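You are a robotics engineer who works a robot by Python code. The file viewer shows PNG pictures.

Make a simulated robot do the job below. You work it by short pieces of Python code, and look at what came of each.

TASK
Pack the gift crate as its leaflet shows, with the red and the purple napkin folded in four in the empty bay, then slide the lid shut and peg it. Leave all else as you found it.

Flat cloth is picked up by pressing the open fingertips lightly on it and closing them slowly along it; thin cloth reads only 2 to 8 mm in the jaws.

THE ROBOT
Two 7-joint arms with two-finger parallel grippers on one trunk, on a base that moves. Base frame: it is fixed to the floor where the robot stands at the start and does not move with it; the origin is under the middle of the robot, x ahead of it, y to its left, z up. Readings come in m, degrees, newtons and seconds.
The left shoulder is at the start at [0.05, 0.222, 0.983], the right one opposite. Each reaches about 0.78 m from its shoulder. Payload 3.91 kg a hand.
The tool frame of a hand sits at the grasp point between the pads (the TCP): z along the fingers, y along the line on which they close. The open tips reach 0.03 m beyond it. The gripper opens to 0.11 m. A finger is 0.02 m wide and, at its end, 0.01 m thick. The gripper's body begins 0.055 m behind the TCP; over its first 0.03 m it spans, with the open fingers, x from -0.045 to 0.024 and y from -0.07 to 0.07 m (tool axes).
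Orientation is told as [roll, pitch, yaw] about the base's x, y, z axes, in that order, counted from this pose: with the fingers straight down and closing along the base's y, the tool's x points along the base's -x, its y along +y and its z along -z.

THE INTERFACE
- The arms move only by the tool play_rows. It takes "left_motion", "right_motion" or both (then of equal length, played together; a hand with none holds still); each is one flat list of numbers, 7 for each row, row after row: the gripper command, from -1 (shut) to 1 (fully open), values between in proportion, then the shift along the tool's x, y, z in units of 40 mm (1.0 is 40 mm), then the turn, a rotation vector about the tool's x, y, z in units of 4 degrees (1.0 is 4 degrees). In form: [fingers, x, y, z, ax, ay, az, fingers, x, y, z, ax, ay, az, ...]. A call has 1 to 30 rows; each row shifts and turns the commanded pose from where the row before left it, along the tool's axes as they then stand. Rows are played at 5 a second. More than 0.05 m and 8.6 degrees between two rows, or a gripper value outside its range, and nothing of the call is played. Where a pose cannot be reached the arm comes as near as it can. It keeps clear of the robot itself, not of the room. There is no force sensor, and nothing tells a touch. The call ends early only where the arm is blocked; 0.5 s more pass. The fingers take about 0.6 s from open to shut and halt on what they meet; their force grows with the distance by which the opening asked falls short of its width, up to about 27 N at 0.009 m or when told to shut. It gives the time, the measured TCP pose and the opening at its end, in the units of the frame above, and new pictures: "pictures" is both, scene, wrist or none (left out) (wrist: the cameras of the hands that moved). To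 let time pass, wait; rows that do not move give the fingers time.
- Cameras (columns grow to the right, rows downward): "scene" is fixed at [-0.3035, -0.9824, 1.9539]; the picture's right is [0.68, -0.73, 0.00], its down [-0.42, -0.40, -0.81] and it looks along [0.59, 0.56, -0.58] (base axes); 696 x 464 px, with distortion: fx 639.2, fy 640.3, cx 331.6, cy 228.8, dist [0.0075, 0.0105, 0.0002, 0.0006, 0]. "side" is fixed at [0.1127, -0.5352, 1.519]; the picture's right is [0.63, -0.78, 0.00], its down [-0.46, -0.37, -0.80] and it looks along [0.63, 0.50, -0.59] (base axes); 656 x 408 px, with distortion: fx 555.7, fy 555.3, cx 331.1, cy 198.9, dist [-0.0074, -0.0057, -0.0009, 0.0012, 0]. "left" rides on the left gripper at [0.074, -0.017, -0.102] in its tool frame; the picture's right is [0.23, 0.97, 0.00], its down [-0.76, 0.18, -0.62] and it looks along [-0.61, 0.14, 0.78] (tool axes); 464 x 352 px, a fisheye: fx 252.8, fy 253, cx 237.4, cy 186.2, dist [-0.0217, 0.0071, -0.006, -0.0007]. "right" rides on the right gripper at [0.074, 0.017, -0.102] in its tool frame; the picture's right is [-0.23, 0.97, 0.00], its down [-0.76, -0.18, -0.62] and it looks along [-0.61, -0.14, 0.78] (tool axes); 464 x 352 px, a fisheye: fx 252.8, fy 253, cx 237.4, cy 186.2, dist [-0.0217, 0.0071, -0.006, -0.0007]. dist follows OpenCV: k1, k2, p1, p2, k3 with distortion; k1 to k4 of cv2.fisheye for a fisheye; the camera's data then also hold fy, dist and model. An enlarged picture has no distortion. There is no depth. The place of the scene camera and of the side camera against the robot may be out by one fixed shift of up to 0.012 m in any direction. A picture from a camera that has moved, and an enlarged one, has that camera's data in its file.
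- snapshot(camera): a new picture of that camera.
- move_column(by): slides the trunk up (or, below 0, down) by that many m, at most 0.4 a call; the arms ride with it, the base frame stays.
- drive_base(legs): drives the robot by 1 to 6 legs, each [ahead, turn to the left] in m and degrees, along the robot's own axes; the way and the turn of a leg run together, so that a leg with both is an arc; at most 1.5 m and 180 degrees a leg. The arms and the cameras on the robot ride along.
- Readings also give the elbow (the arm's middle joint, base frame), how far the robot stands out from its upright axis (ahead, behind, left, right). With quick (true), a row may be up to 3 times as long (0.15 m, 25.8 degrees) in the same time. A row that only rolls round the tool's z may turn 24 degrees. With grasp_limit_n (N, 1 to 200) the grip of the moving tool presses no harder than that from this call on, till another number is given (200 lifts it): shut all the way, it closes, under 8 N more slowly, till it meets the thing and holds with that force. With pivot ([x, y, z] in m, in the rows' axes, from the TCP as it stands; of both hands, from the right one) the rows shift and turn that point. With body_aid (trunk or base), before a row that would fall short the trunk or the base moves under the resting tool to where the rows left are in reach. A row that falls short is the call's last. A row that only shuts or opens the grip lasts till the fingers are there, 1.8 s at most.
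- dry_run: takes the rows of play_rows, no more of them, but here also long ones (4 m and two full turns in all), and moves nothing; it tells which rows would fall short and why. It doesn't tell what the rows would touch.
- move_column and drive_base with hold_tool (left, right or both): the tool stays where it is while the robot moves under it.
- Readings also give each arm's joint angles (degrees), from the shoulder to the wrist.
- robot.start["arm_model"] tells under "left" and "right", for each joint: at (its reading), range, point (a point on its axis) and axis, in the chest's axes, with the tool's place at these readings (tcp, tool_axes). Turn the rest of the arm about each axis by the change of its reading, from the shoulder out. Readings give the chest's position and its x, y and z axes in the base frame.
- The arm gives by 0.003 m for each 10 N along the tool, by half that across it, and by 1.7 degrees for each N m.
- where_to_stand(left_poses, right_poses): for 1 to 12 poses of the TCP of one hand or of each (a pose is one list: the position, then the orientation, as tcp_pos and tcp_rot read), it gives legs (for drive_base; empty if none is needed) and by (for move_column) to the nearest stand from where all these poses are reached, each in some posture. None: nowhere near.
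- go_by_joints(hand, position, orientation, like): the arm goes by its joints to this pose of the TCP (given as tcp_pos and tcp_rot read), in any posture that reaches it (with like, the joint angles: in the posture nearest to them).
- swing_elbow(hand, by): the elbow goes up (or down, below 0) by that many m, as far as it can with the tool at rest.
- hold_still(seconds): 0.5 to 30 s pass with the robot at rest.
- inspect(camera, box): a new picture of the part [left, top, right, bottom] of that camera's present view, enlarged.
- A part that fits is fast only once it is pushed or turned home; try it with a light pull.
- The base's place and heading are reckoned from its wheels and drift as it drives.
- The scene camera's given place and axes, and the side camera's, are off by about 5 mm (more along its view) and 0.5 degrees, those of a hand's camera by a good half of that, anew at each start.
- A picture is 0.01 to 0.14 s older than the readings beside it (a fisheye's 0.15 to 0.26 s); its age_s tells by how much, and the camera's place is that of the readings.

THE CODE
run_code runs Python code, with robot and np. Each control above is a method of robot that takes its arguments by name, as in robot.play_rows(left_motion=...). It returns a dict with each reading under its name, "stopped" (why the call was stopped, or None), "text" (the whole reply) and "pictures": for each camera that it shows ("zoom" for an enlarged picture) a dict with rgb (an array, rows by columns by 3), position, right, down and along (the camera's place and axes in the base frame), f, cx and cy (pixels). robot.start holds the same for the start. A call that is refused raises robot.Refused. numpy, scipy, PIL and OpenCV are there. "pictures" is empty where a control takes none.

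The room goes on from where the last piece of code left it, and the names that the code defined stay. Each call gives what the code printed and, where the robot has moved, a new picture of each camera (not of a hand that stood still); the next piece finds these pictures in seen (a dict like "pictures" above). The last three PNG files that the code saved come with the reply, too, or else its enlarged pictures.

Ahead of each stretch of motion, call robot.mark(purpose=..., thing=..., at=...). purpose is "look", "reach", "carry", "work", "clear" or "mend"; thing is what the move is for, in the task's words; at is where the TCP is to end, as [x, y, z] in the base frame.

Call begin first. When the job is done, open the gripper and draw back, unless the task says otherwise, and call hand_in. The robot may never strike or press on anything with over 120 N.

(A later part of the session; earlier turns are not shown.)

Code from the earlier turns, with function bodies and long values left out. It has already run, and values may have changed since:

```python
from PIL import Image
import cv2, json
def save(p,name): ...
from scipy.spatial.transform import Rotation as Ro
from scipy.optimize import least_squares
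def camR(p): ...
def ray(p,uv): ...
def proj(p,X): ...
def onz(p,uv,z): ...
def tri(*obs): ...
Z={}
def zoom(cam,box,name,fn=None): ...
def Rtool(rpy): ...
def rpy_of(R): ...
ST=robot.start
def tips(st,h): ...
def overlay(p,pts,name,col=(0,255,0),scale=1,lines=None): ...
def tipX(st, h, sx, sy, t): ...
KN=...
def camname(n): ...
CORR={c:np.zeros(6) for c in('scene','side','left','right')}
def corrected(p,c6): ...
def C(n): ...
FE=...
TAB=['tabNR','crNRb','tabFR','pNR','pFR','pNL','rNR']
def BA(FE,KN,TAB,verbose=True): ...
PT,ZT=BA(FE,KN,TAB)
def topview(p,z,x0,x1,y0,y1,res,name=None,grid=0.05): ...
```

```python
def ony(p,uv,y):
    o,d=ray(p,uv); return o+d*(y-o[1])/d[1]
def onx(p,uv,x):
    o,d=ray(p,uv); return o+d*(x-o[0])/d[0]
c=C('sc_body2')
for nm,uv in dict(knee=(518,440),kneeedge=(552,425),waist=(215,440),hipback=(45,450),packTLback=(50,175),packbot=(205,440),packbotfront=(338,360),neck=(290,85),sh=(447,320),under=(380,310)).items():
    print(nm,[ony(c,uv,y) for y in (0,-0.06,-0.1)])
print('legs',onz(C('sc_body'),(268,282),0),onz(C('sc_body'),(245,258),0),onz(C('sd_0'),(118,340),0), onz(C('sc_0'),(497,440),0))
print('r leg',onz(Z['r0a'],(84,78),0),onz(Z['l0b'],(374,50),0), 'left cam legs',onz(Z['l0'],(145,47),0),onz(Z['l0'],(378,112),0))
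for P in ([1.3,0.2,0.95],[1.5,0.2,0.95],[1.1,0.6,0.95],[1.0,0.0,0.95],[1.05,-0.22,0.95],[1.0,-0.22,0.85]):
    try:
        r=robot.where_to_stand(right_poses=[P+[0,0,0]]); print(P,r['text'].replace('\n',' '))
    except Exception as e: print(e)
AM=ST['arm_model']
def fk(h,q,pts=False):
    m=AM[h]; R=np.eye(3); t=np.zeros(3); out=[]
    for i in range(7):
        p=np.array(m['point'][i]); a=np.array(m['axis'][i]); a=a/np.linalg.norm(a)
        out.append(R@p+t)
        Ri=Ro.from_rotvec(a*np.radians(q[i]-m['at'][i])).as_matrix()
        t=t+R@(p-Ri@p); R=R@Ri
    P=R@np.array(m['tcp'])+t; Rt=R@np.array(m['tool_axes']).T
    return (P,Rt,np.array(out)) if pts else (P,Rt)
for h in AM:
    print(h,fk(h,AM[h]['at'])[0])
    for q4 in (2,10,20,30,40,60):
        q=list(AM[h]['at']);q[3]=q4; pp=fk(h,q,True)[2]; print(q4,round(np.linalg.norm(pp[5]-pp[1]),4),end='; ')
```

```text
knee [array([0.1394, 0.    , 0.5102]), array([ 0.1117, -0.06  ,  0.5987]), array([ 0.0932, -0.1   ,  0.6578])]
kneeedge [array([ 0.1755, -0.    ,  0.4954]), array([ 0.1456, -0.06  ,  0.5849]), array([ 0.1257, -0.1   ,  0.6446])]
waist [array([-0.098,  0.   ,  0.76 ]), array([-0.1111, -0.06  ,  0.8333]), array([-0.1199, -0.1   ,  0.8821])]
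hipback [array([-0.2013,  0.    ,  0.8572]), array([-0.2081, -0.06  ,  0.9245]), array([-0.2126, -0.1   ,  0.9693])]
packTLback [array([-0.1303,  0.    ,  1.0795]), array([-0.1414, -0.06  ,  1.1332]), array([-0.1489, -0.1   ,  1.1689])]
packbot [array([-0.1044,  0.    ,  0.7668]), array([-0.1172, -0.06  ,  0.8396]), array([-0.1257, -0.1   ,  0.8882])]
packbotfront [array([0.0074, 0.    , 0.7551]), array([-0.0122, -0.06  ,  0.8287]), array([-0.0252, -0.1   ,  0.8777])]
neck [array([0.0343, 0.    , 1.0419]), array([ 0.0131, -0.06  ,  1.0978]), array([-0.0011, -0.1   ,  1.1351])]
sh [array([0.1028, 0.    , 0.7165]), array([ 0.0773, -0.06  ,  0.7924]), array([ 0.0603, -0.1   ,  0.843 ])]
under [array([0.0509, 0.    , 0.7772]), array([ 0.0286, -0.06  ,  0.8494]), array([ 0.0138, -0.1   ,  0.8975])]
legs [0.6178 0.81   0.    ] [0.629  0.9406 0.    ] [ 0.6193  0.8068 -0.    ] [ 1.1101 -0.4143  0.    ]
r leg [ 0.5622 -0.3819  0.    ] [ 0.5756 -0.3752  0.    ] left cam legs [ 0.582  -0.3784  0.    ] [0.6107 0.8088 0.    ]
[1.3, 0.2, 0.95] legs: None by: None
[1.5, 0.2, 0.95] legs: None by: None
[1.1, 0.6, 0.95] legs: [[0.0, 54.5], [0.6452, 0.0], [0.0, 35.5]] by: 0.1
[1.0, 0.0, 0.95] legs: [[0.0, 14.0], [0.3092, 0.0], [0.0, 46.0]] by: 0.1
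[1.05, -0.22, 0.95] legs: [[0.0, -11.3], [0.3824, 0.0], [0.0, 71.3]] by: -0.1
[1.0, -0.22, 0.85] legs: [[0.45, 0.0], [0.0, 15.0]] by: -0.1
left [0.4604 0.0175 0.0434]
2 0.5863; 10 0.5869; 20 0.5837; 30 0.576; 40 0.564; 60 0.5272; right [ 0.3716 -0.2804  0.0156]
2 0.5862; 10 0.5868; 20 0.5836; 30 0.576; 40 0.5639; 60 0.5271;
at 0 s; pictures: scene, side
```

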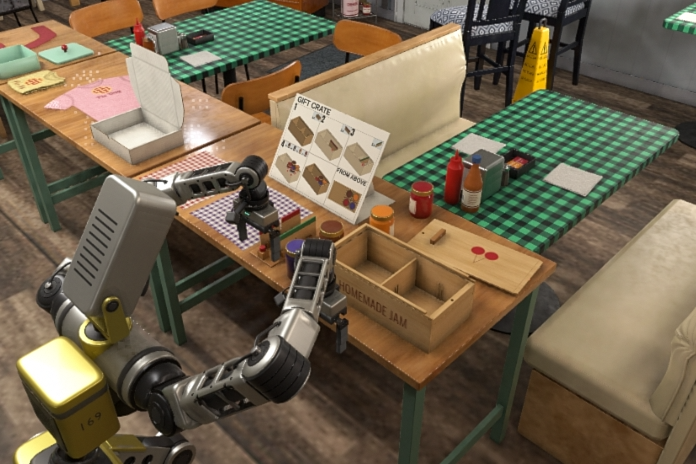

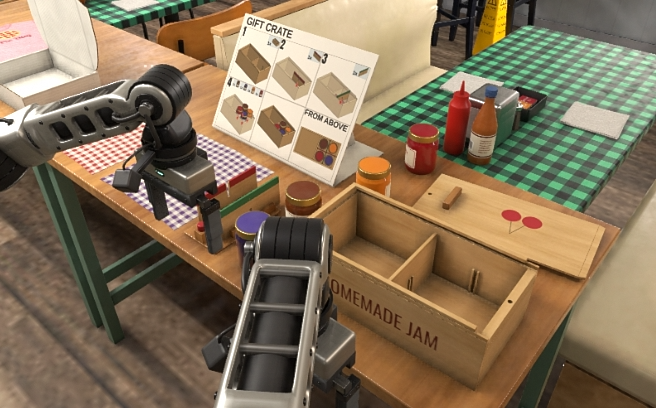

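```python
def standof(r,b=(0,0,0)):
    if r.get('legs') is None: return None
    x,y,t=b
    for a,tr in r['legs']:
        if abs(tr)<1e-6: x+=a*np.cos(np.radians(t)); y+=a*np.sin(np.radians(t))
        else:
            k=np.radians(tr); t0=np.radians(t); x+=a*(np.sin(t0+k)-np.sin(t0))/k; y+=-a*(np.cos(t0+k)-np.cos(t0))/k
        t+=tr
    return round(x,3),round(y,3),round(t,1),r['by']
for by in (0,0.1,0.2):
  for bx,b_y in ((0.375,0),(0.45,0),(0.525,0),(0.375,-0.15),(0.45,-0.075),(0.45,-0.15),(0.375,0.45),(0.45,0.45),(0.375,0.525),(0.45,0.525),(0.375,0.6),(0.3,0.6)):
    z=0.983+by-0.19
    def poses(s):
        sy=b_y+s*0.222
        return [[bx+0.05+0.54,sy,z,0,0,0],[bx+0.05+0.38,sy+s*0.38,z,0,0,s*45],[bx+0.05+0.38,sy,z+0.19+0.38+0.19,0,-179,0]][:2]
    try:
        r=robot.where_to_stand(left_poses=poses(1),right_poses=poses(-1)); print((bx,b_y,by),standof(r))
    except Exception as e: print(e)
```

```text
(0.375, 0, 0) (np.float64(0.45), np.float64(0.0), 0.0, -0.1)
(0.45, 0, 0) (np.float64(0.45), np.float64(0.0), 0.0, -0.1)
(0.525, 0, 0) None
(0.375, -0.15, 0) (np.float64(0.45), np.float64(-0.075), 0.0, -0.1)
(0.45, -0.075, 0) (np.float64(0.45), np.float64(-0.075), 0.0, -0.1)
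(0.45, -0.15, 0) None
(0.375, 0.45, 0) (np.float64(0.45), np.float64(0.45), 0.0, -0.1)
(0.45, 0.45, 0) (np.float64(0.45), np.float64(0.45), 0.0, -0.1)
(0.375, 0.525, 0) (np.float64(0.45), np.float64(0.45), 0.0, -0.1)
(0.45, 0.525, 0) None
(0.375, 0.6, 0) None
(0.3, 0.6, 0) (np.float64(0.375), np.float64(0.525), 0.0, 0.0)
(0.375, 0, 0.1) (np.float64(0.45), np.float64(0.0), 0.0, -0.1)
(0.45, 0, 0.1) None
(0.525, 0, 0.1) None
(0.375, -0.15, 0.1) None
(0.45, -0.075, 0.1) None
(0.45, -0.15, 0.1) None
(0.375, 0.45, 0.1) (np.float64(0.45), np.float64(0.45), 0.0, -0.1)
(0.45, 0.45, 0.1) None
(0.375, 0.525, 0.1) (np.float64(0.375), np.float64(0.525), 0.0, 0.1)
(0.45, 0.525, 0.1) None
(0.375, 0.6, 0.1) None
(0.3, 0.6, 0.1) (np.float64(0.375), np.float64(0.525), 0.0, 0.1)
(0.375, 0, 0.2) (np.float64(0.375), np.float64(0.0), 0.0, 0.2)
(0.45, 0, 0.2) None
(0.525, 0, 0.2) None
(0.375, -0.15, 0.2) None
(0.45, -0.075, 0.2) None
(0.45, -0.15, 0.2) None
(0.375, 0.45, 0.2) (np.float64(0.375), np.float64(0.45), 0.0, 0.2)
(0.45, 0.45, 0.2) None
(0.375, 0.525, 0.2) (np.float64(0.375), np.float64(0.525), 0.0, 0.2)
(0.45, 0.525, 0.2) None
(0.375, 0.6, 0.2) None
(0.3, 0.6, 0.2) (np.float64(0.375), np.float64(0.525), 0.0, 0.2)
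at 0 s; pictures: scene, side
```

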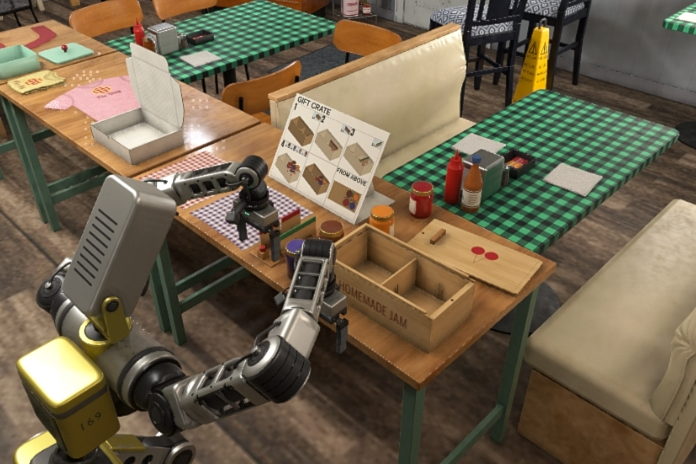

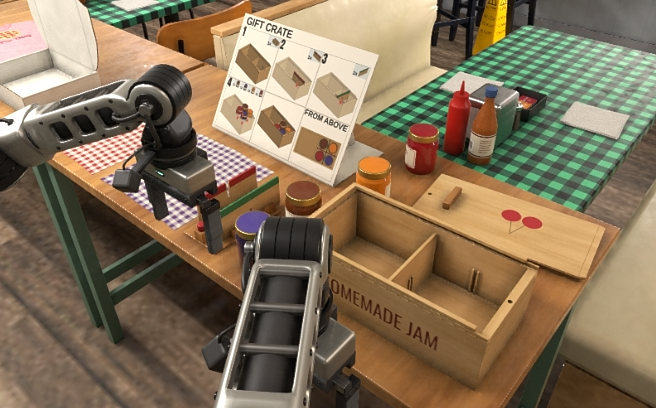

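```python
for by in (0,0.1,0.2,0.3):
  for bx,b_y in ((0.375,0),(0.45,0),(0.375,-0.075),(0.375,0.45),(0.45,0.45)):
   o=[]
   for rr in (0.50,0.52):
    z=0.983+by-0.19
    def poses(s):
        sy=b_y+s*0.222
        return [[bx+0.05+rr,sy,z+0.05,0,0,0],[bx+0.05+rr*.7,sy+s*rr*.7,z+0.05,0,0,s*45]]
    r=robot.where_to_stand(left_poses=poses(1),right_poses=poses(-1)); s=standof(r); o.append(None if s is None else [float(a) for a in s])
   print((bx,b_y,by),o)
```

```text
(0.375, 0, 0) [[0.45, 0.0, 0.0, -0.1], [0.45, 0.0, 0.0, -0.1]]
(0.45, 0, 0) [[0.45, 0.0, 0.0, -0.1], [0.45, 0.0, 0.0, -0.1]]
(0.375, -0.075, 0) [[0.45, -0.075, 0.0, -0.1], [0.45, -0.075, 0.0, -0.1]]
(0.375, 0.45, 0) [[0.45, 0.45, 0.0, -0.1], [0.45, 0.45, 0.0, -0.1]]
(0.45, 0.45, 0) [[0.45, 0.45, 0.0, -0.1], [0.45, 0.45, 0.0, -0.1]]
(0.375, 0, 0.1) [[0.375, 0.0, 0.0, 0.1], [0.375, 0.0, 0.0, 0.1]]
(0.45, 0, 0.1) [None, None]
(0.375, -0.075, 0.1) [[0.375, -0.075, 0.0, 0.1], [0.375, -0.075, 0.0, 0.1]]
(0.375, 0.45, 0.1) [[0.375, 0.45, 0.0, 0.1], [0.375, 0.45, 0.0, 0.1]]
(0.45, 0.45, 0.1) [None, None]
(0.375, 0, 0.2) [[0.375, 0.0, 0.0, 0.2], [0.375, 0.0, 0.0, 0.2]]
(0.45, 0, 0.2) [None, None]
(0.375, -0.075, 0.2) [[0.375, -0.075, 0.0, 0.2], [0.375, -0.075, 0.0, 0.2]]
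(0.375, 0.45, 0.2) [[0.375, 0.45, 0.0, 0.2], [0.375, 0.45, 0.0, 0.2]]
(0.45, 0.45, 0.2) [None, None]
(0.375, 0, 0.3) [[0.375, 0.0, 0.0, 0.2], [0.375, 0.0, 0.0, 0.2]]
(0.45, 0, 0.3) [None, None]
(0.375, -0.075, 0.3) [[0.375, -0.075, 0.0, 0.2], [0.375, -0.075, 0.0, 0.2]]
(0.375, 0.45, 0.3) [[0.375, 0.45, 0.0, 0.2], [0.375, 0.45, 0.0, 0.2]]
(0.45, 0.45, 0.3) [None, None]
at 0 s; pictures: scene, side
```

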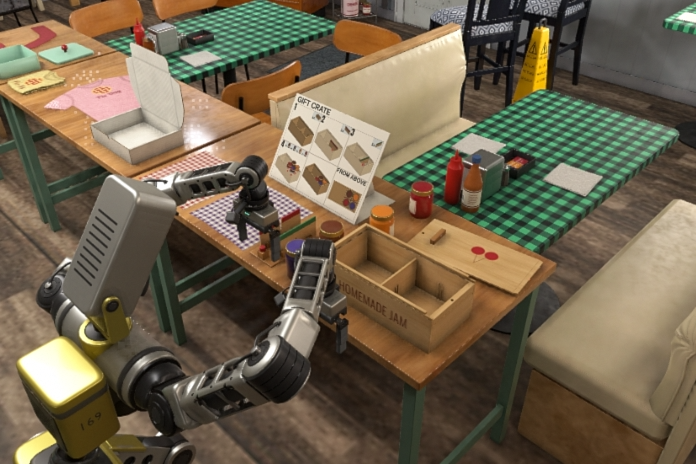

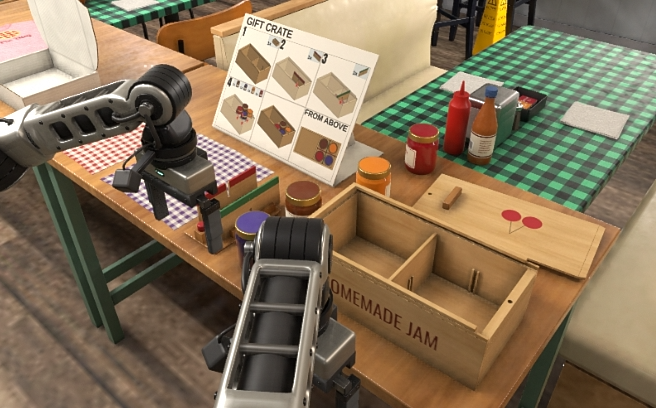

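```python
zoom('side',[385,215,545,345],'sd_bay')
zoom('side',[180,160,290,260],'sd_rack')
zoom('side',[345,115,475,215],'sd_far')
```

```text
at 0 s; pictures: sd_bay.png, sd_rack.png, sd_far.png
```

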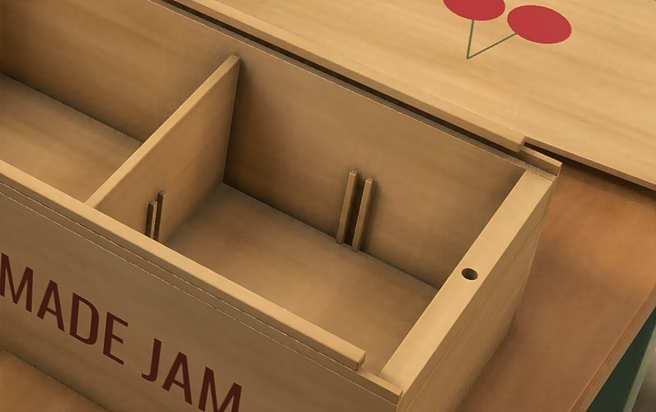

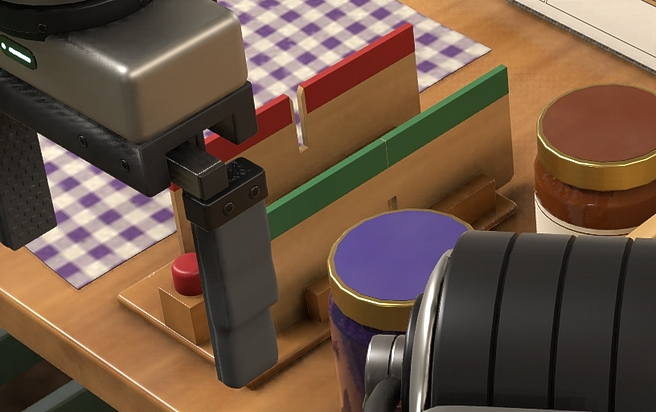

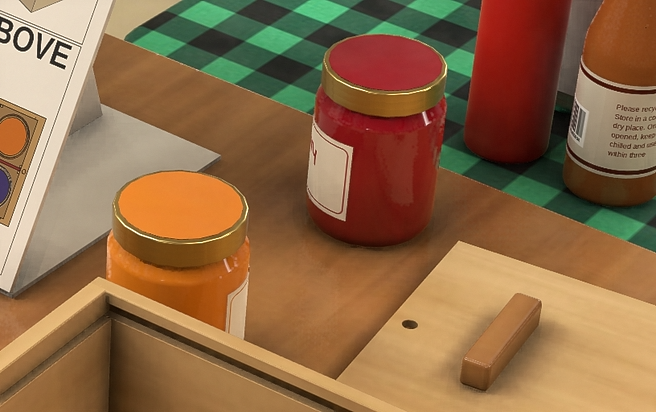

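```python
c=C('sd_far')
for nm,a,b in (('orange lid',(112,203),(249,213)),('red lid',(323,58),(446,68))):
    A=onz(c,a,0.896);B=onz(c,b,0.896);print(nm,(A+B)/2,np.linalg.norm(A-B))
A=onz(c,(315,108),0.87);B=onz(c,(446,118),0.87);print('red body',(A+B)/2,np.linalg.norm(A-B))
print('red foot front',onz(c,(365,248),ZT))
print('lid: corner',onz(c,(459,241),ZT+.006),'hole',onz(c,(409.5,324.5),ZT+.006),'handle foot near',onz(c,(461,384),ZT+.006),onz(c,(486,393),ZT+.006),onz(c,(540,322),ZT+.006))
h0=onz(c,(486,393),ZT+.006); print('handle top',onx(c,(488,367),h0[0]))
c=C('sd_bay')
for nm,uv,z in (('hole',(470,274),.908),('endwall far in',(525,168),.908),('endwall far out',(555,181),.908),('endwall near in',(379,378),.908),('near out',(399,398),.912),('midwall far',(235,56),.905),('midwall near',(88,205),.905),
   ('floor far-mid',(223,183),.803),('rib far L foot',(340,243),.803),('rib far R foot',(357,251),.803),('lip far end',(523,138),.916),('lip near end',(363,352),.916)):
    print(nm,onz(c,uv,z))
print('rib top',onx(c,(353,173),onz(c,(340,243),.803)[0]))
c=C('sd_rack')
for nm,uv in (('red far',(410,24)),('red slot a',(303,86)),('red slot b',(287,95)),('green far',(505,66)),('green mid',(385,137))):
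    print(nm,onz(c,uv,.872),onz(c,uv,.88))
```

```text
orange lid [ 0.9103 -0.0051  0.896 ] 0.06844806169709461
red lid [ 1.1008 -0.0084  0.896 ] 0.06723250386452034
red body [ 1.0925 -0.0139  0.87  ] 0.07202341962604693
red foot front [ 1.0717 -0.0251  0.7955]
lid: corner [ 1.103  -0.0669  0.8015] hole [ 1.0157 -0.0863  0.8015] handle foot near [ 0.9868 -0.1339  0.8015] [ 0.9882 -0.1477  0.8015] [ 1.0616 -0.1397  0.8015]
handle top [ 0.9882 -0.1465  0.8177]
hole [ 0.7184 -0.3848  0.908 ]
endwall far in [ 0.8033 -0.3762  0.908 ]
endwall far out [ 0.8037 -0.3916  0.908 ]
endwall near in [ 0.6351 -0.3795  0.908 ]
near out [ 0.627  -0.3923  0.912 ]
midwall far [ 0.7918 -0.2169  0.905 ]
midwall near [ 0.6467 -0.2181  0.905 ]
floor far-mid [ 0.8008 -0.2171  0.803 ]
rib far L foot [ 0.8001 -0.2927  0.803 ]
rib far R foot [ 0.8005 -0.303   0.803 ]
lip far end [ 0.8144 -0.3687  0.916 ]
lip near end [ 0.6371 -0.3694  0.916 ]
rib top [ 0.8001 -0.2917  0.8562]
red far [0.781  0.2122 0.872 ] [0.7727 0.203  0.88  ]
red slot a [0.7074 0.2136 0.872 ] [0.6999 0.2044 0.88  ]
red slot b [0.697 0.214 0.872] [0.6897 0.2047 0.88  ]
green far [0.7835 0.1474 0.872 ] [0.7751 0.139  0.88  ]
green mid [0.7024 0.1508 0.872 ] [0.695  0.1423 0.88  ]
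at 0 s; pictures: none, as the robot has not moved
```

```python
LAST=dict(ST)
LOG=[]
def upd(r):
    global LAST
    LAST=dict(LAST); LAST.update({k:v for k,v in r.items() if k not in('pictures','text')}); LOG.append(LAST); return r
robot.mark(purpose="reach",thing="red divider",at=[0.723,-0.128,1.10])
r=upd(robot.move_column(by=0.10)); print(r['text'])
r=upd(robot.drive_base(legs=[[0.293,16]])); print(r['text'])
```

```text
time_s: 1.8
left_tcp_pos: [0.4607, 0.0168, 1.1245]
left_tcp_rot: [0.0, 0.0, -0.1]
left_grip_width: 0.1099
left_joint angles: [114.3, 8.2, -80.9, 65.3, -72.2, 110.7, -117.7]
left_elbow: [0.3151, 0.2447, 1.2073]
right_tcp_pos: [0.3706, -0.2799, 1.0965]
right_tcp_rot: [0.0, 0.1, 0.0]
right_grip_width: 0.1098
right_joint angles: [-16.8, 132.8, 34.6, 105.7, -47.8, 88.9, -145.2]
right_elbow: [0.1274, -0.4317, 1.2805]
trunk travel left (down, up): [-0.325, 0.157]
robot x, y, heading: [-0.0001, 0.0033, 0.2]
stands out: [0.507, 0.293, 0.312, 0.508]
chest position: [-0.0004, 0.0006, 1.083]
chest axes: [[1.0, 0.0, -0.0001], [0.0, 1.0, 0.0], [0.0001, 0.0, 1.0]]
time_s: 4.1
left_tcp_pos: [0.7326, 0.1862, 1.1265]
left_tcp_rot: [0.0, 0.1, 16.0]
left_grip_width: 0.1099
left_joint angles: [114.4, 8.3, -80.9, 65.5, -72.1, 110.8, -117.5]
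left_elbow: [0.5361, 0.3663, 1.2105]
right_tcp_pos: [0.7292, -0.1258, 1.0991]
right_tcp_rot: [0.0, 0.0, 16.0]
right_grip_width: 0.1098
right_joint angles: [-16.7, 132.9, 34.7, 105.5, -47.8, 89.0, -145.3]
right_elbow: [0.5367, -0.3373, 1.2791]
trunk travel left (down, up): [-0.325, 0.157]
robot x, y, heading: [0.297, 0.0396, 16.2]
stands out: [0.506, 0.293, 0.312, 0.507]
chest position: [0.2956, 0.0424, 1.0836]
chest axes: [[0.9613, 0.2755, -0.0002], [-0.2755, 0.9613, 0.0001], [0.0002, 0.0, 1.0]]
at 4 s; pictures: scene, right, left, side
```

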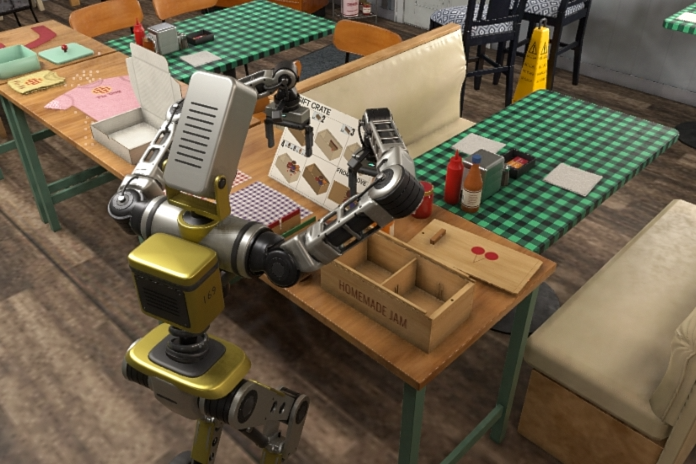

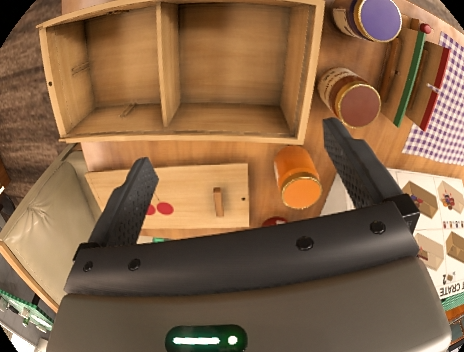

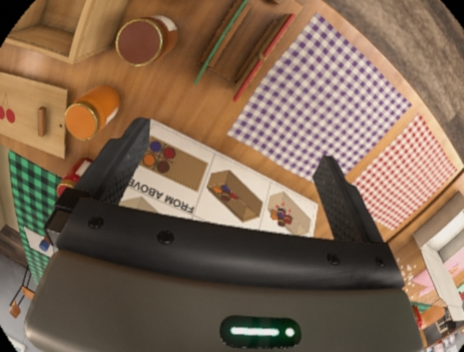

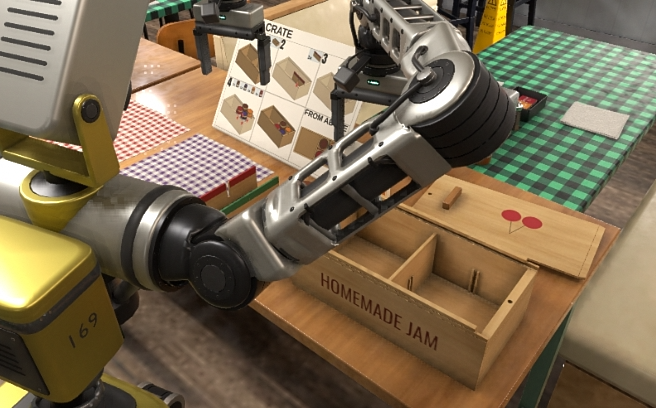

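```python
Z['r1']=seen['right'];Z['l1']=seen['left'];Z['sc_1']=seen['scene'];Z['sd_1']=seen['side']; ST1=LAST
def zoomat(cam,X,half,name,base=None):
    p=base if base is not None else robot.snapshot(camera=cam)['pictures'][cam]
    u=proj(corrected(p,CORR[cam]),X).mean(0); H,W=p['rgb'].shape[:2]
    box=[max(0,u[0]-half),max(0,u[1]-half),min(W,u[0]+half),min(H,u[1]+half)]
    return zoom(cam,box,name)
zoom('right',[35,0,185,150],'r1a')
zoom('right',[150,0,335,155],'r1b')
zoom('right',[375,10,464,140],'r1c')
```

```text
at 4 s; pictures: r1a.png, r1b.png, r1c.png
```

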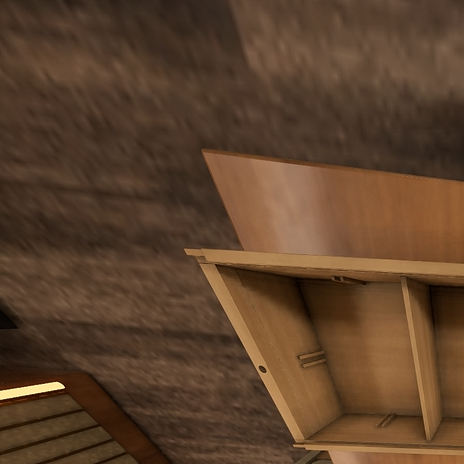

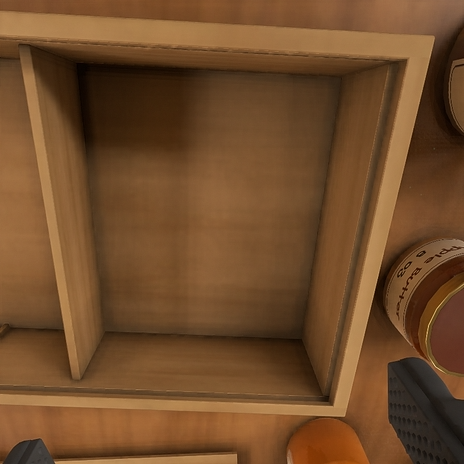

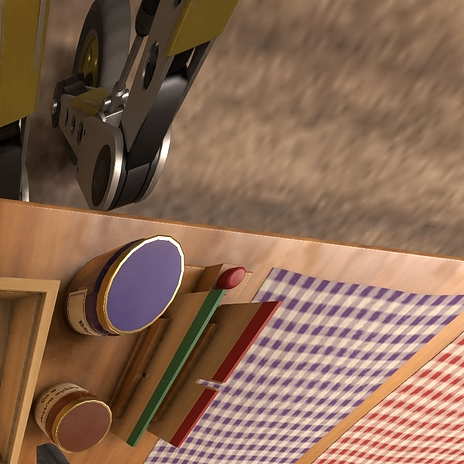

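```python
zoom('right',[42,30,122,110],'r1d')
zoom('right',[95,85,175,150],'r1e')
zoom('scene',[110,300,356,464],'sc_knee')
```

```text
at 4 s; pictures: r1d.png, r1e.png, sc_knee.png
```

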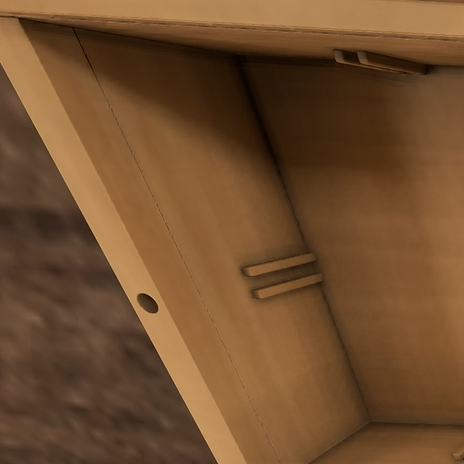

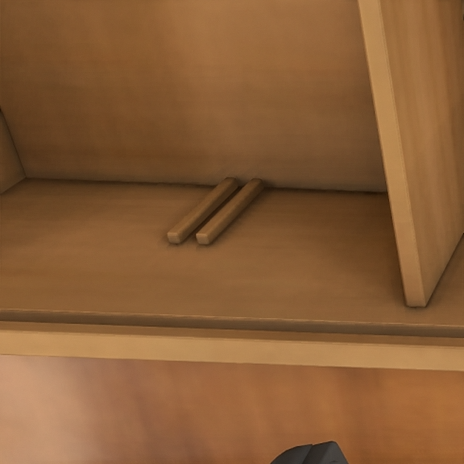

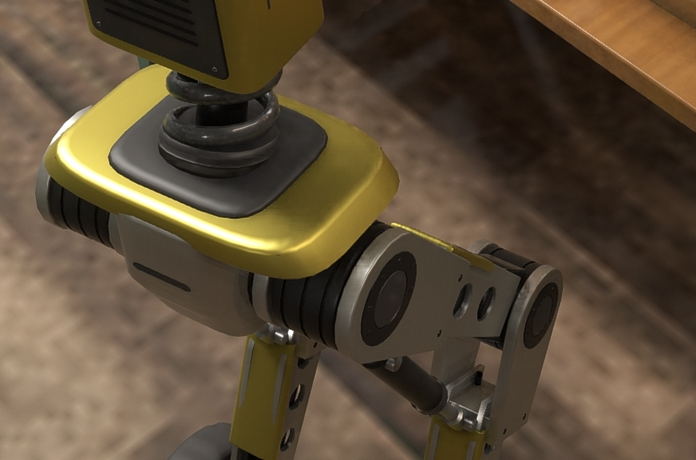

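```python
zoom('right',[385,15,455,135],'r1f')
zoom('left',[185,0,305,120],'l1a')
zoom('right',[200,150,330,240],'r1g')
```

```text
at 4 s; pictures: r1f.png, l1a.png, r1g.png
```

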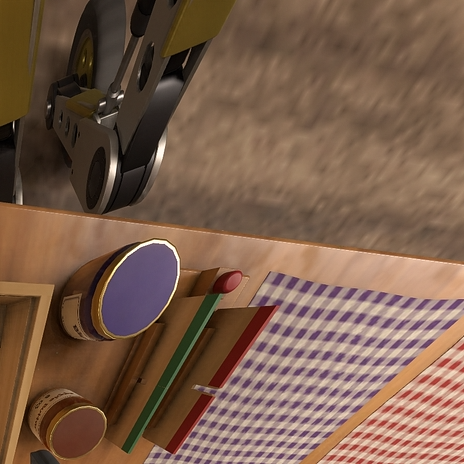

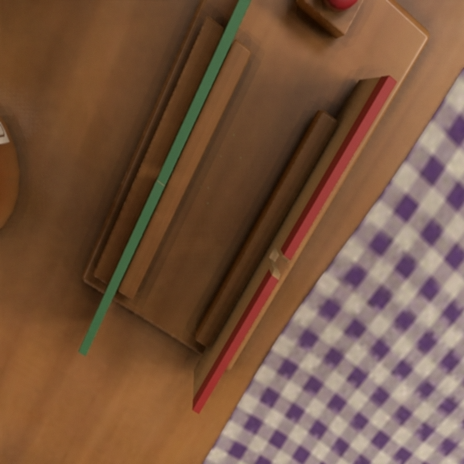

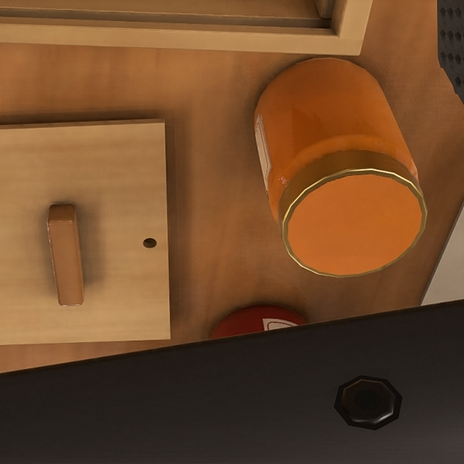

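```python
zoom('right',[100,140,180,220],'r1h')
zoom('right',[305,105,385,185],'r1i')
zoom('side',[180,10,400,150],'sd_f1')
```

```text
at 4 s; pictures: r1h.png, r1i.png, sd_f1.png
```

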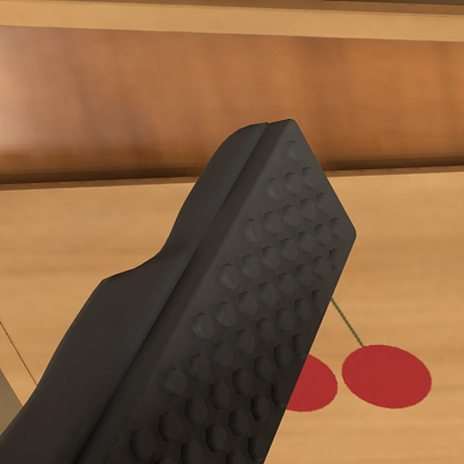

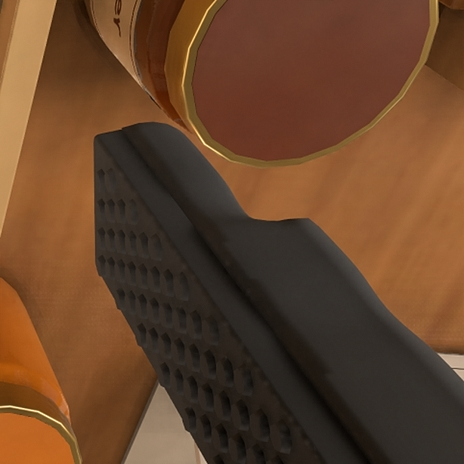

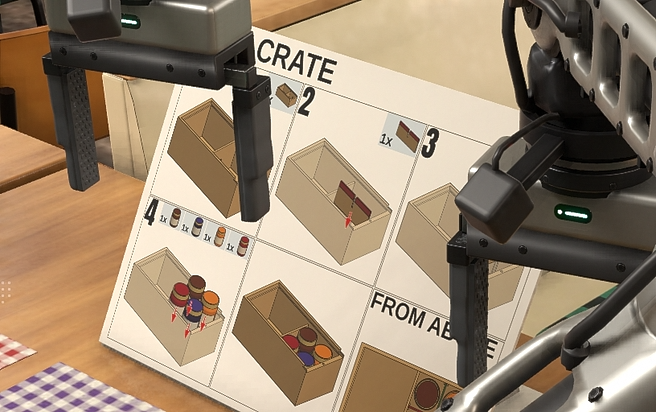

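```python
az=np.radians(13.14);tl=np.radians(38.5)
def mount(h):
    s=1 if h=='right' else -1; a=s*az
    u=np.array([np.cos(a),np.sin(a),0]); rt=np.array([-np.sin(a),np.cos(a),0]); al=-np.sin(tl)*u+np.array([0,0,np.cos(tl)])
    return np.array([0.074,s*0.0173,-0.102]),np.array([rt,np.cross(al,rt),al])
def tool_from_cam(p,h):
    m,Rm=mount(h); R=camR(p).T@Rm; U,_,V=np.linalg.svd(R); R=U@V
    return np.array(p['position'])-R@m,R
def toolcam(p,h):  # picture with the camera pose in the tool frame (corrected)
    m,Rm=mount(h); q=dict(p); q['position']=m; q['right'],q['down'],q['along']=Rm; return corrected(q,CORR[h])
import re
def grp(n):
    m=re.match(r'([lr]\d+)',n); return m.group(1) if m else None
GST={'l0':0,'r0':0,'l1':1,'r1':1}   # group -> stand
STAND={0:np.zeros(3),1:np.zeros(3)}; SPRI={}  # offset reported->world about PIV
GN={}
PIV=np.array([0.72,-0.1,0])
def r2w(s,P,R=None,off=None):
    o=STAND[s] if off is None else off; c,sn=np.cos(o[2]),np.sin(o[2]); Q=np.array([[c,-sn,0],[sn,c,0],[0,0,1]])
    Pw=Q@(np.array(P)-PIV)+PIV+np.array([o[0],o[1],0]); return Pw if R is None else (Pw,Q@R)
def w2r(s,P,R=None):
    o=STAND[s]; c,sn=np.cos(o[2]),np.sin(o[2]); Q=np.array([[c,-sn,0],[sn,c,0],[0,0,1]])
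    Pr=Q.T@(np.array(P)-PIV-np.array([o[0],o[1],0]))+PIV; return Pr if R is None else (Pr,Q.T@R)
def rv2m(v): return cv2.Rodrigues(np.array(v,float))[0]
def pose_of(n,corr=None,stand=None,gn=None):
    corr=CORR if corr is None else corr; stand=STAND if stand is None else stand; gn=GN if gn is None else gn
    p=Z[n]; c6=corr[camname(n)]; R=camR(p); P=np.array(p['position'])+R.T@c6[:3]; R=rv2m(c6[3:])@R
    g=grp(n)
    if g:
        if g in gn: P=P+gn[g][:3]; R=R@rv2m(gn[g][3:]).T
        P,Rt=r2w(0,P,R.T,off=stand[GST[g]]); R=Rt.T
    return P,R
def C(n):
    q=dict(Z[n]); q['position'],R=pose_of(n); q['right'],q['down'],q['along']=R; return q
_cr={}
def cray(n,uv):
    k=(n,tuple(uv),id(Z[n]))
    if k not in _cr: _cr[k]=camR(Z[n])@ray(Z[n],uv)[1]
    return _cr[k]
PT={k:np.array(v) for k,v in PT.items()}
def BA(FE,KN,TK,LEV,verbose=True,show=None):
    names=list(FE); cams=list(CORR); used={n for k in FE for n,_ in FE[k]}|{k[0] for k in KN}
    gs=sorted({grp(n) for n in used if grp(n)}); ss=[s for s in STAND if s!=0]; ls=list(LEV)
    X0=[]
    for k in names:
        if k in PT: X0.append(PT[k])
        elif len({grp(n) or 'f' for n,_ in FE[k]})>1: X0.append(tri(*[(C(n),uv) for n,uv in FE[k]])[0])
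        else: X0.append(onz(C(FE[k][0][0]),FE[k][0][1],0.85))
    x0=np.concatenate([CORR[c] for c in cams]+[STAND[s] for s in ss]+[GN.get(g,np.zeros(6)) for g in gs]+X0+[[np.mean([X0[names.index(k)][2] for k in LEV[l] if k in names]) for l in ls]])
    def unpack(x):
        i=24; cc={c:x[6*j:6*j+6] for j,c in enumerate(cams)}; st={0:np.zeros(3)}
        for s in ss: st[s]=x[i:i+3]; i+=3
        gn={}
        for g in gs: gn[g]=x[i:i+6]; i+=6
        X={k:x[i+3*j:i+3*j+3] for j,k in enumerate(names)}; i+=3*len(names)
        return cc,st,gn,X,dict(zip(ls,x[i:]))
    def res(x,det=False):
        cc,st,gn,X,L=unpack(x); PO={n:pose_of(n,cc,st,gn) for n in used}; out=[];D=[]
        def sig(n): return max(1.3/Z[n]['f'],0.0004)
        def ob(n,uv,Xw,P=None,R=None,s=1):
            if P is None: P,R=PO[n]
            v=R@(Xw-P); d=np.linalg.norm(v); e=(v/d-cray(n,uv)); sg=np.hypot(sig(n)*s,0.0003/d); out.extend(e/sg); return round(float(np.linalg.norm(e)/sg),1)
        for k in names: D.append((k,X[k],[ob(n,uv,X[k]) for n,uv in FE[k]]))
        for l in ls:
            for k in LEV[l]:
                if k in X: out.append((X[k][2]-L[l])/.0005)
        for kn in KN:
            Xw=kn[2] if len(kn)<4 else r2w(0,kn[2],off=st[kn[3]])
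            D.append((kn[0],Xw,ob(kn[0],kn[1],Xw,s=3)))
        for n,uv,Xt in TK:
            h=camname(n); m,Rm=mount(h); D.append((n,Xt,ob(n,uv,np.array(Xt),m+Rm.T@cc[h][:3],rv2m(cc[h][3:])@Rm,s=3)))
        for c in cams:
            f=c in('scene','side'); out.extend(cc[c][:3]/(.008 if f else .002)); out.extend(cc[c][3:]/(.007 if f else .004))
        for s in ss: out.extend(st[s]/np.array([.015,.015,.02]))
        for g in gs: out.extend(gn[g]/np.array([.0007]*3+[.0012]*3))
        return D if det else np.array(out)
    s=least_squares(res,x0,x_scale=.01,loss='soft_l1',f_scale=2,max_nfev=25)
    cc,st,gn,X,L=unpack(s.x); CORR.update(cc); STAND.update(st); GN.update(gn); PT.update(X)
    if verbose:
        for d in res(s.x,True):
            if show is None or d[0] in show or np.max(d[2])>2.5: print(*d)
        print(CORR);print('stand',STAND);print('levels',{k:round(float(v),4) for k,v in L.items()});print('gn',{g:np.round(GN[g][:3]*1000,1) for g in gs})
    return L
w=0.1098/2
TK=[('r1h',(292,119),(0.01,-w,0.03)),('r1h',(357,236),(-0.01,-w,0.03)),('r1i',(94,137),(0.01,w,0.03)),('r1i',(96,272),(-0.01,w,0.03))]
for n,uv,X in TK: print(uv,proj(toolcam(Z[n],'right'),X))
FE['hole']+=[('r1d',(147.5,303)),('sd_bay',(470,274))]
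FE['ribF-']=[('r1e',(174,238)),('sd_bay',(371,180))]; FE['ribF+']=[('r1e',(204,239)),('sd_bay',(353.5,174))]
FE['midF']=[('r1e',(416,306)),('sd_bay',(235,56))]
FE['crFLt']+=[('r1b',(345,416)),('sd_far',(101,278))]
FE['floorFL']=[('r1b',(302,339)),('sd_crate',(150,128)),('sc_crate',(137,169))]
FE['lidhole']+=[('r1g',(149.5,243)),('sd_far',(409.5,324.5))]
FE['lidFL']+=[('r1g',(170,339)),('sd_far',(459,241))]
FE['orange']=[('r1g',(354,222)),('sd_far',(180.5,206)),('sc_leaf',(400,379)),('l1',(82,121))]
FE['brown']+=[('r1c',(84,425)),('l1',(139,42))]
FE['purple']+=[('r1c',(143,285))]
FE['pNR']+=[('r1c',(272,267)),('l1',(319,13))]
FE['pFR']+=[('l1',(227.5,133))]
FE['pNL']+=[('l1',(411,106))]
FE['gFT']=[('sd_rack',(505,66)),('l1a',(84,354)),('r1c',(131,444))]
FE['gMT']=[('sd_rack',(385,137)),('l1a',(160,184))]
FE['rFT']=[('sd_rack',(410,24)),('l1a',(198,411)),('r1c',(175,444))]
FE['rNT']=[('l1a',(390,77)),('r1c',(276,302))]
FE['rackNL']+=[('l1a',(427,37))]
FE['tabNR']+=[('r1a',(202,150))]
FE['pegtop']=[('sd_lf',(385,200)),('sc_lf',(345,311)),('r1c',(235,277))]
LEV={'tab':TAB,'jar':['purple','brown','orange','red'],'div':['gFT','gMT','rFT','rNT'],'lid':['lidhole','lidFL','lidFR'],'rib':['ribF-','ribF+']}
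L=BA(FE,KN,TK,LEV)
```

```text
(292, 119) [[290.1181 105.9164]]
(357, 236) [[356.3536 228.0156]]
(94, 137) [[ 88.4999 123.6644]]
(96, 272) [[ 90.3919 260.4111]]
purple [0.6195 0.0534 0.8981] [2.0, 0.4, 3.3, 0.3]
tabNR [ 0.54   -0.4289  0.7953] [1.4, 0.6, 1.5, 0.4]
crNRb [ 0.6284 -0.3941  0.7954] [0.4, 0.6, 0.5]
hole [ 0.7175 -0.385   0.907 ] [0.2, 0.3, 0.4, 0.1, 0.2]
rackNR [0.5909 0.1357 0.7989] [0.3, 1.5, 1.1]
rackNL [0.5924 0.2324 0.8008] [0.1, 0.3, 0.3]
leafTL [1.073  0.5156 1.0594] [0.1, 0.1]
leafTR [1.0546 0.093  1.0608] [0.0, 0.0]
leafBL [0.9116 0.5066 0.8106] [0.1, 0.1]
leafFoot [1.1001 0.0936 0.7928] [0.4, 0.4]
red [ 1.0946 -0.0121  0.898 ] [0.5, 0.5]
orange [ 0.907 -0.007  0.898] [0.2, 0.3, 0.4, 1.0]
brown [0.7502 0.0487 0.8981] [0.2, 0.4, 1.0, 0.2]
lidhole [ 0.9995 -0.0942  0.8122] [0.2, 0.2, 0.3, 0.2]
lidFL [ 1.0849 -0.0753  0.8122] [0.4, 0.4, 0.2, 0.1]
lidFR [ 1.1176 -0.4252  0.8122] [0.1, 0.2]
tabFR [ 1.1584 -0.4496  0.7953] [0.4, 0.5]
crFLt [ 0.8088 -0.0303  0.9179] [0.1, 0.4, 0.4, 0.2]
pNR [0.5864 0.2582 0.7953] [0.3, 0.3, 0.6, 1.5]
pFR [0.8687 0.2439 0.7954] [0.6, 0.2, 0.9]
pNL [0.598  0.5389 0.7952] [0.4, 0.2, 1.0]
rNR [0.5973 0.5702 0.7953] [0.9, 1.0]
gFT [0.7821 0.1462 0.8726] [0.4, 0.6, 1.5]
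rFT [0.7795 0.2108 0.8726] [0.2, 0.4, 1.6]
ribF- [ 0.7994 -0.3021  0.8553] [0.4, 0.7]
ribF+ [ 0.799  -0.2924  0.8551] [0.2, 0.4]
midF [ 0.7994 -0.214   0.8972] [0.5, 0.8]
floorFL [ 0.7988 -0.044   0.8028] [0.1, 0.5, 0.4]
gMT [0.7    0.1482 0.873 ] [0.9, 0.6]
rNT [0.6218 0.2135 0.8727] [0.1, 0.3]
pegtop [0.6019 0.1837 0.8397] [0.8, 1.2, 0.1]
sc_lf [0.4519 0.0731 0.9967] 0.3
sc_lf [0.4719 0.073  0.9967] 0.7
sc_lf [ 0.4517 -0.0468  0.9967] 0.5
sc_lf [ 0.4717 -0.0469  0.9967] 1.2
sc_rf [ 0.3599 -0.3462  0.9692] 1.3
sc_rf [ 0.3799 -0.3462  0.9692] 0.5
sd_lf [0.4519 0.0731 0.9967] 0.4
sd_lf [0.4719 0.073  0.9967] 1.5
sd_lf [ 0.4517 -0.0468  0.9967] 0.4
sd_lf [ 0.4717 -0.0469  0.9967] 1.4
r1h (0.01, -0.0549, 0.03) 0.4
r1h (-0.01, -0.0549, 0.03) 0.6
r1i (0.01, 0.0549, 0.03) 0.6
r1i (-0.01, 0.0549, 0.03) 0.4
{'scene': array([-0.0063,  0.0008, -0.0032,  0.0058,  0.0129, -0.0067]), 'side': array([-0.0047,  0.002 , -0.0029,  0.0015, -0.0018, -0.0015]), 'left': array([ 0.0015,  0.0025, -0.0017,  0.0028, -0.0023, -0.0022]), 'right': array([ 0.001 , -0.0014, -0.0009,  0.0012, -0.0029, -0.0052])}
stand {0: array([0., 0., 0.]), 1: array([ 0.0013, -0.    ,  0.001 ])}
levels {'tab': 0.7953, 'jar': 0.898, 'div': 0.8727, 'lid': 0.8122, 'rib': 0.8552}
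gn {'l0': array([0.3, 0.3, 0.3]), 'l1': array([-0.3, -0.2, -0. ]), 'r0': array([0.1, 0. , 0.1]), 'r1': array([0.3, 0.2, 0.2])}
at 4 s; pictures: none, as the robot has not moved
```

```python
zr=0.8552
c=C('r1d'); print('end ribs',onz(c,(246.5,271),zr),onz(c,(255.5,293),zr)); print('near ribs',onz(c,(338,55),zr),onz(c,(361,57),zr))
print('floor corner NR',onz(c,(240,59),.803),'FR',onz(c,(371,422),.803))
print('end rib feet',onz(c,(314,257),.803),onz(c,(321,278),.803))
c=C('sd_bay'); print('mid ribs',onz(c,(151.5,204),zr),onz(c,(161.5,193.5),zr))
c=C('r1b')
for nm,uv,z in (('NLt',(434,36),.918),('NL in',(408,59),.918),('FL in',(335,405),.918),('floorNL',(342,75),.803),('floorNM',(78,63),.803),('floorFM',(104,331),.803),('floorFL',(302,339),.803),('midN',(25,45),.897),('midF',(76,379),.897),
  ('near lip outer',(0,11),.918),('near lip inner',(0,37),.918),('far lip inner',(0,394),.918),('far lip outer',(0,404),.918)):
    print(nm,onz(c,uv,z))
c=C('r1e'); print('ribw',onz(c,(167,235),zr),onz(c,(180,237),zr),onz(c,(197,236),zr),onz(c,(211,238),zr),onz(c,(170,244),zr))
print('midwall',onz(c,(407,306),.897),onz(c,(425,307),.897),onz(c,(359,0),.897),onz(c,(381,0),.897))
c=C('l1a'); print('green thick',np.linalg.norm(onz(c,(156,182),.8727)-onz(c,(164.5,186),.8727)), 'slot',onz(c,(286,256),.8727),onz(c,(273,276),.8727))
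# finger profile: outer silhouette in plane x=+0.01
c=toolcam(Z['r1i'],'right')
for uv in ((150,122),(180,128),(215,175),(250,218),(305,219),(385,310),(464,385)): print(uv,onx(c,uv,0.01),onx(c,uv,0.012))
```

```text
end ribs [ 0.7124 -0.3762  0.8552] [ 0.7216 -0.3763  0.8552]
near ribs [ 0.6346 -0.3039  0.8552] [ 0.6347 -0.295   0.8552]
floor corner NR [ 0.635  -0.3761  0.803 ] FR [ 0.8007 -0.376   0.803 ]
end rib feet [ 0.7127 -0.3747  0.803 ] [ 0.7225 -0.375   0.803 ]
mid ribs [ 0.7108 -0.2192  0.8552] [ 0.7208 -0.2191  0.8552]
NLt [ 0.6228 -0.0317  0.918 ]
NL in [ 0.6306 -0.0408  0.918 ]
FL in [ 0.8006 -0.0385  0.918 ]
floorNL [ 0.63   -0.0457  0.803 ]
floorNM [ 0.6325 -0.2112  0.803 ]
floorFM [ 0.7996 -0.2119  0.803 ]
floorFL [ 0.7987 -0.044   0.803 ]
midN [ 0.6327 -0.215   0.897 ]
midF [ 0.7996 -0.2142  0.897 ]
near lip outer [ 0.6243 -0.2172  0.918 ]
near lip inner [ 0.6323 -0.2191  0.918 ]
far lip inner [ 0.8024 -0.2591  0.918 ]
far lip outer [ 0.8097 -0.2608  0.918 ]
ribw [ 0.7982 -0.304   0.8552] [ 0.7987 -0.3     0.8552] [ 0.7981 -0.2943  0.8552] [ 0.7986 -0.29    0.8552] [ 0.8013 -0.3039  0.8552]
midwall [ 0.7998 -0.2169  0.897 ] [ 0.7999 -0.2116  0.897 ] [ 0.7171 -0.2172  0.897 ] [ 0.7169 -0.2117  0.897 ]
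green thick 0.0039735486206601165 slot [0.696  0.2118 0.8727] [0.706  0.2111 0.8727]
(150, 122) [0.01   0.0617 0.0298] [0.012  0.0604 0.0258]
(180, 128) [0.01   0.0642 0.0266] [0.012  0.0629 0.0226]
(215, 175) [0.01   0.0637 0.0135] [0.012  0.0623 0.01  ]
(250, 218) [0.01   0.0635 0.0031] [ 0.012   0.0621 -0.0001]
(305, 219) [0.01   0.068  0.0008] [ 0.012   0.0665 -0.0023]
(385, 310) [ 0.01    0.0676 -0.0168] [ 0.012   0.0661 -0.0194]
(464, 385) [ 0.01    0.0682 -0.0287] [ 0.012   0.0667 -0.0309]
at 4 s; pictures: none, as the robot has not moved
```

```python
from scipy.spatial.transform import Slerp
CS=1  # current stand
def Ry(yaw,pitch=0,roll=0): return Rtool([roll,pitch,yaw])
def meas(h,st=None):
    st=st or LAST; return r2w(CS,st[h+'_tcp_pos'],Rtool(st[h+'_tcp_rot']))
def fkw(h,st=None):
    st=st or LAST; P,R=fk(h,st[h+'_joint angles']); A=np.array(st['chest axes']).T
    return r2w(CS,A@P+st['chest position'],A@R)
def camtool(n):
    h=camname(n); P,R=tool_from_cam(Z[n],h); g=grp(n)
    if g in GN: P=P+GN[g][:3]; R=rv2m(GN[g][3:])@R
    return r2w(GST[g],P,R)
for h,n in(('left','l1'),('right','r1')):
    for f in (meas(h),fkw(h),camtool(n)): print(h,f[0],rpy_of(f[1]))
CMD={'left':list(camtool('l1'))+[0.11],'right':list(camtool('r1'))+[0.11]}
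def gcmd(w): return float(np.clip(w/0.055-1,-1,1))
def dense(h,wps,blend=0.03,start=None):
    """wps: list of (P,R,w); None keeps. Returns a dense smoothed path"""
    P0,R0,w0=start or CMD[h]; Ps=[np.array(P0,float)];Rs=[R0];Ws=[w0]
    for P,R,w in wps:
        Ps.append(Ps[-1] if P is None else np.array(P,float)); Rs.append(Rs[-1] if R is None else R); Ws.append(Ws[-1] if w is None else w)
    pp=[Ps[0]];qq=[Ro.from_matrix(Rs[0]).as_quat()];ww=[Ws[0]]
    for i in range(1,len(Ps)):
        rv=Ro.from_matrix(Rs[i-1].T@Rs[i]).as_rotvec()
        Lg=max(np.linalg.norm(Ps[i]-Ps[i-1]),np.linalg.norm(rv)*0.29,1e-4); n=max(2,int(Lg/0.001))
        t=np.arange(1,n+1)/n
        pp+=list(Ps[i-1]+t[:,None]*(Ps[i]-Ps[i-1])); ww+=list(Ws[i-1]+t*(Ws[i]-Ws[i-1]))
        for q in (Ro.from_matrix(Rs[i-1])*Ro.from_rotvec(t[:,None]*rv)).as_quat():
            qq.append(q if q@qq[-1]>0 else -q)
    A=np.c_[np.array(pp),np.array(qq),ww]; k=int(blend/0.001); N=len(A)
    if len(wps)>1 and k>0:
        cs=np.vstack([np.zeros(8),np.cumsum(A,0)]); B=A.copy()
        for i in range(N):
            kk=min(k,i,N-1-i); B[i]=(cs[i+kk+1]-cs[i-kk])/(2*kk+1)
        A=B
    return A
def nrows(A,v): return max(2,int(np.ceil((len(A)-1)*0.001/(v*0.2)+1.5)))
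def sample(A,n,ramp=1.5):
    t=np.arange(n)+0.5; s=np.minimum(1,np.minimum(t,n-t)/ramp); s=np.cumsum(s)/s.sum()*(len(A)-1)
    B=np.array([np.interp(s,np.arange(len(A)),A[:,j]) for j in range(8)]).T
    return [(b[:3],Ro.from_quat(b[3:7]).as_matrix(),b[7]) for b in B]
def torows(h,seq,start=None):
    P,R,_=start or CMD[h]; rows=[]
    for P2,R2,w in seq:
        rows.append([gcmd(w)]+list(R.T@(P2-P)/0.04)+list(np.degrees(Ro.from_matrix(R.T@R2).as_rotvec())/4)); P,R=P2,R2
    return np.array(rows)
def plan(v=0.19,blend=0.03,n=None,**hw):
    D={h:dense(h,w,blend) for h,w in hw.items()}; n=n or max(nrows(A,v) for A in D.values())
    return {h:sample(A,n) for h,A in D.items()}
def dry(S):
    kw={h+'_motion':[float(x) for x in torows(h,s).ravel()] for h,s in S.items()}
    n=len(next(iter(S.values())))
    if n>30:
        idx=np.unique(np.round(np.linspace(0,n-1,30)).astype(int)); kw={h+'_motion':[float(x) for x in torows(h,[s[i] for i in idx]).ravel()] for h,s in S.items()}
    r=robot.dry_run(**kw); print('rows',n,'|',r['text']); return r
def play(S,quiet=False,**kw):
    n=len(next(iter(S.values()))); nch=int(np.ceil(n/30)); cuts=np.round(np.linspace(0,n,nch+1)).astype(int)
    for a,b in zip(cuts[:-1],cuts[1:]):
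        m={h+'_motion':[float(x) for x in torows(h,s[a:b]).ravel()] for h,s in S.items()}
        r=upd(robot.play_rows(**m,**kw))
        for h,s in S.items(): CMD[h]=list(s[b-1])
        if r['stopped']: print('STOPPED',r['text']); break
    for h in S:
        P,R=meas(h); e=P-CMD[h][0]; ea=np.degrees(Ro.from_matrix(R@CMD[h][1].T).as_rotvec())
        if not quiet: print(h,'at',P,np.round(rpy_of(R),1),'err mm',np.round(e*1000,1),'deg',np.round(ea,1),'w',r[h+'_grip_width'],'q',r[h+'_joint angles'],'elbow',r[h+'_elbow'],'chest z',r['chest position'][2],'t',r['time_s'])
    return r
def grip(h,w,n=1,**kw):
    return play({h:[(CMD[h][0],CMD[h][1],w)]*n},**kw)
def mark(p,t,at): robot.mark(purpose=p,thing=t,at=[round(float(a),4) for a in w2r(CS,at)])
uR=(PT['rFT']-PT['rNT']);uR[2]=0;uR/=np.linalg.norm(uR); yawR=np.degrees(np.arctan2(uR[1],uR[0])); cR=(PT['rFT']+PT['rNT'])/2
gR=cR+0.018*uR+[0,0,0.008]; print(yawR,gR)
S=plan(left=[([0.60,0.46,1.08],Ry(16),None)],right=[([0.722,0.10,1.03],Ry(4),0.06),(gR+[0,0,0.065],Ry(yawR),0.04)],blend=0.06)
dry(S)
```

```text
left [0.7336 0.1862 1.1265] [ 0.      0.1    16.0597]
left [0.7337 0.1862 1.127 ] [ 0.0583  0.0099 16.1034]
left [0.7331 0.1855 1.1285] [ 0.0217 -0.0445 16.0445]
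right [ 0.7305 -0.1258  1.0991] [ 0.      0.     16.0597]
right [ 0.7317 -0.1249  1.0994] [-0.0039 -0.0147 16.0513]
right [ 0.7329 -0.1231  1.1001] [ 0.0484 -0.0999 16.0311]
-0.9776419985120959 [0.7186 0.2118 0.8807]
rows 12 | right hand would fall short: row 6, 7, 8, 9, 10, 11, 12 (row 6: joint 1, 2 at its end (1 is at the shoulder); short by 0.005 m and 0.0 degrees; the last pose is in reach with the trunk moved by 0.1 m; with body_aid the robot looks for a place from which the rows are in reach)
at 4 s; pictures: scene, side
```

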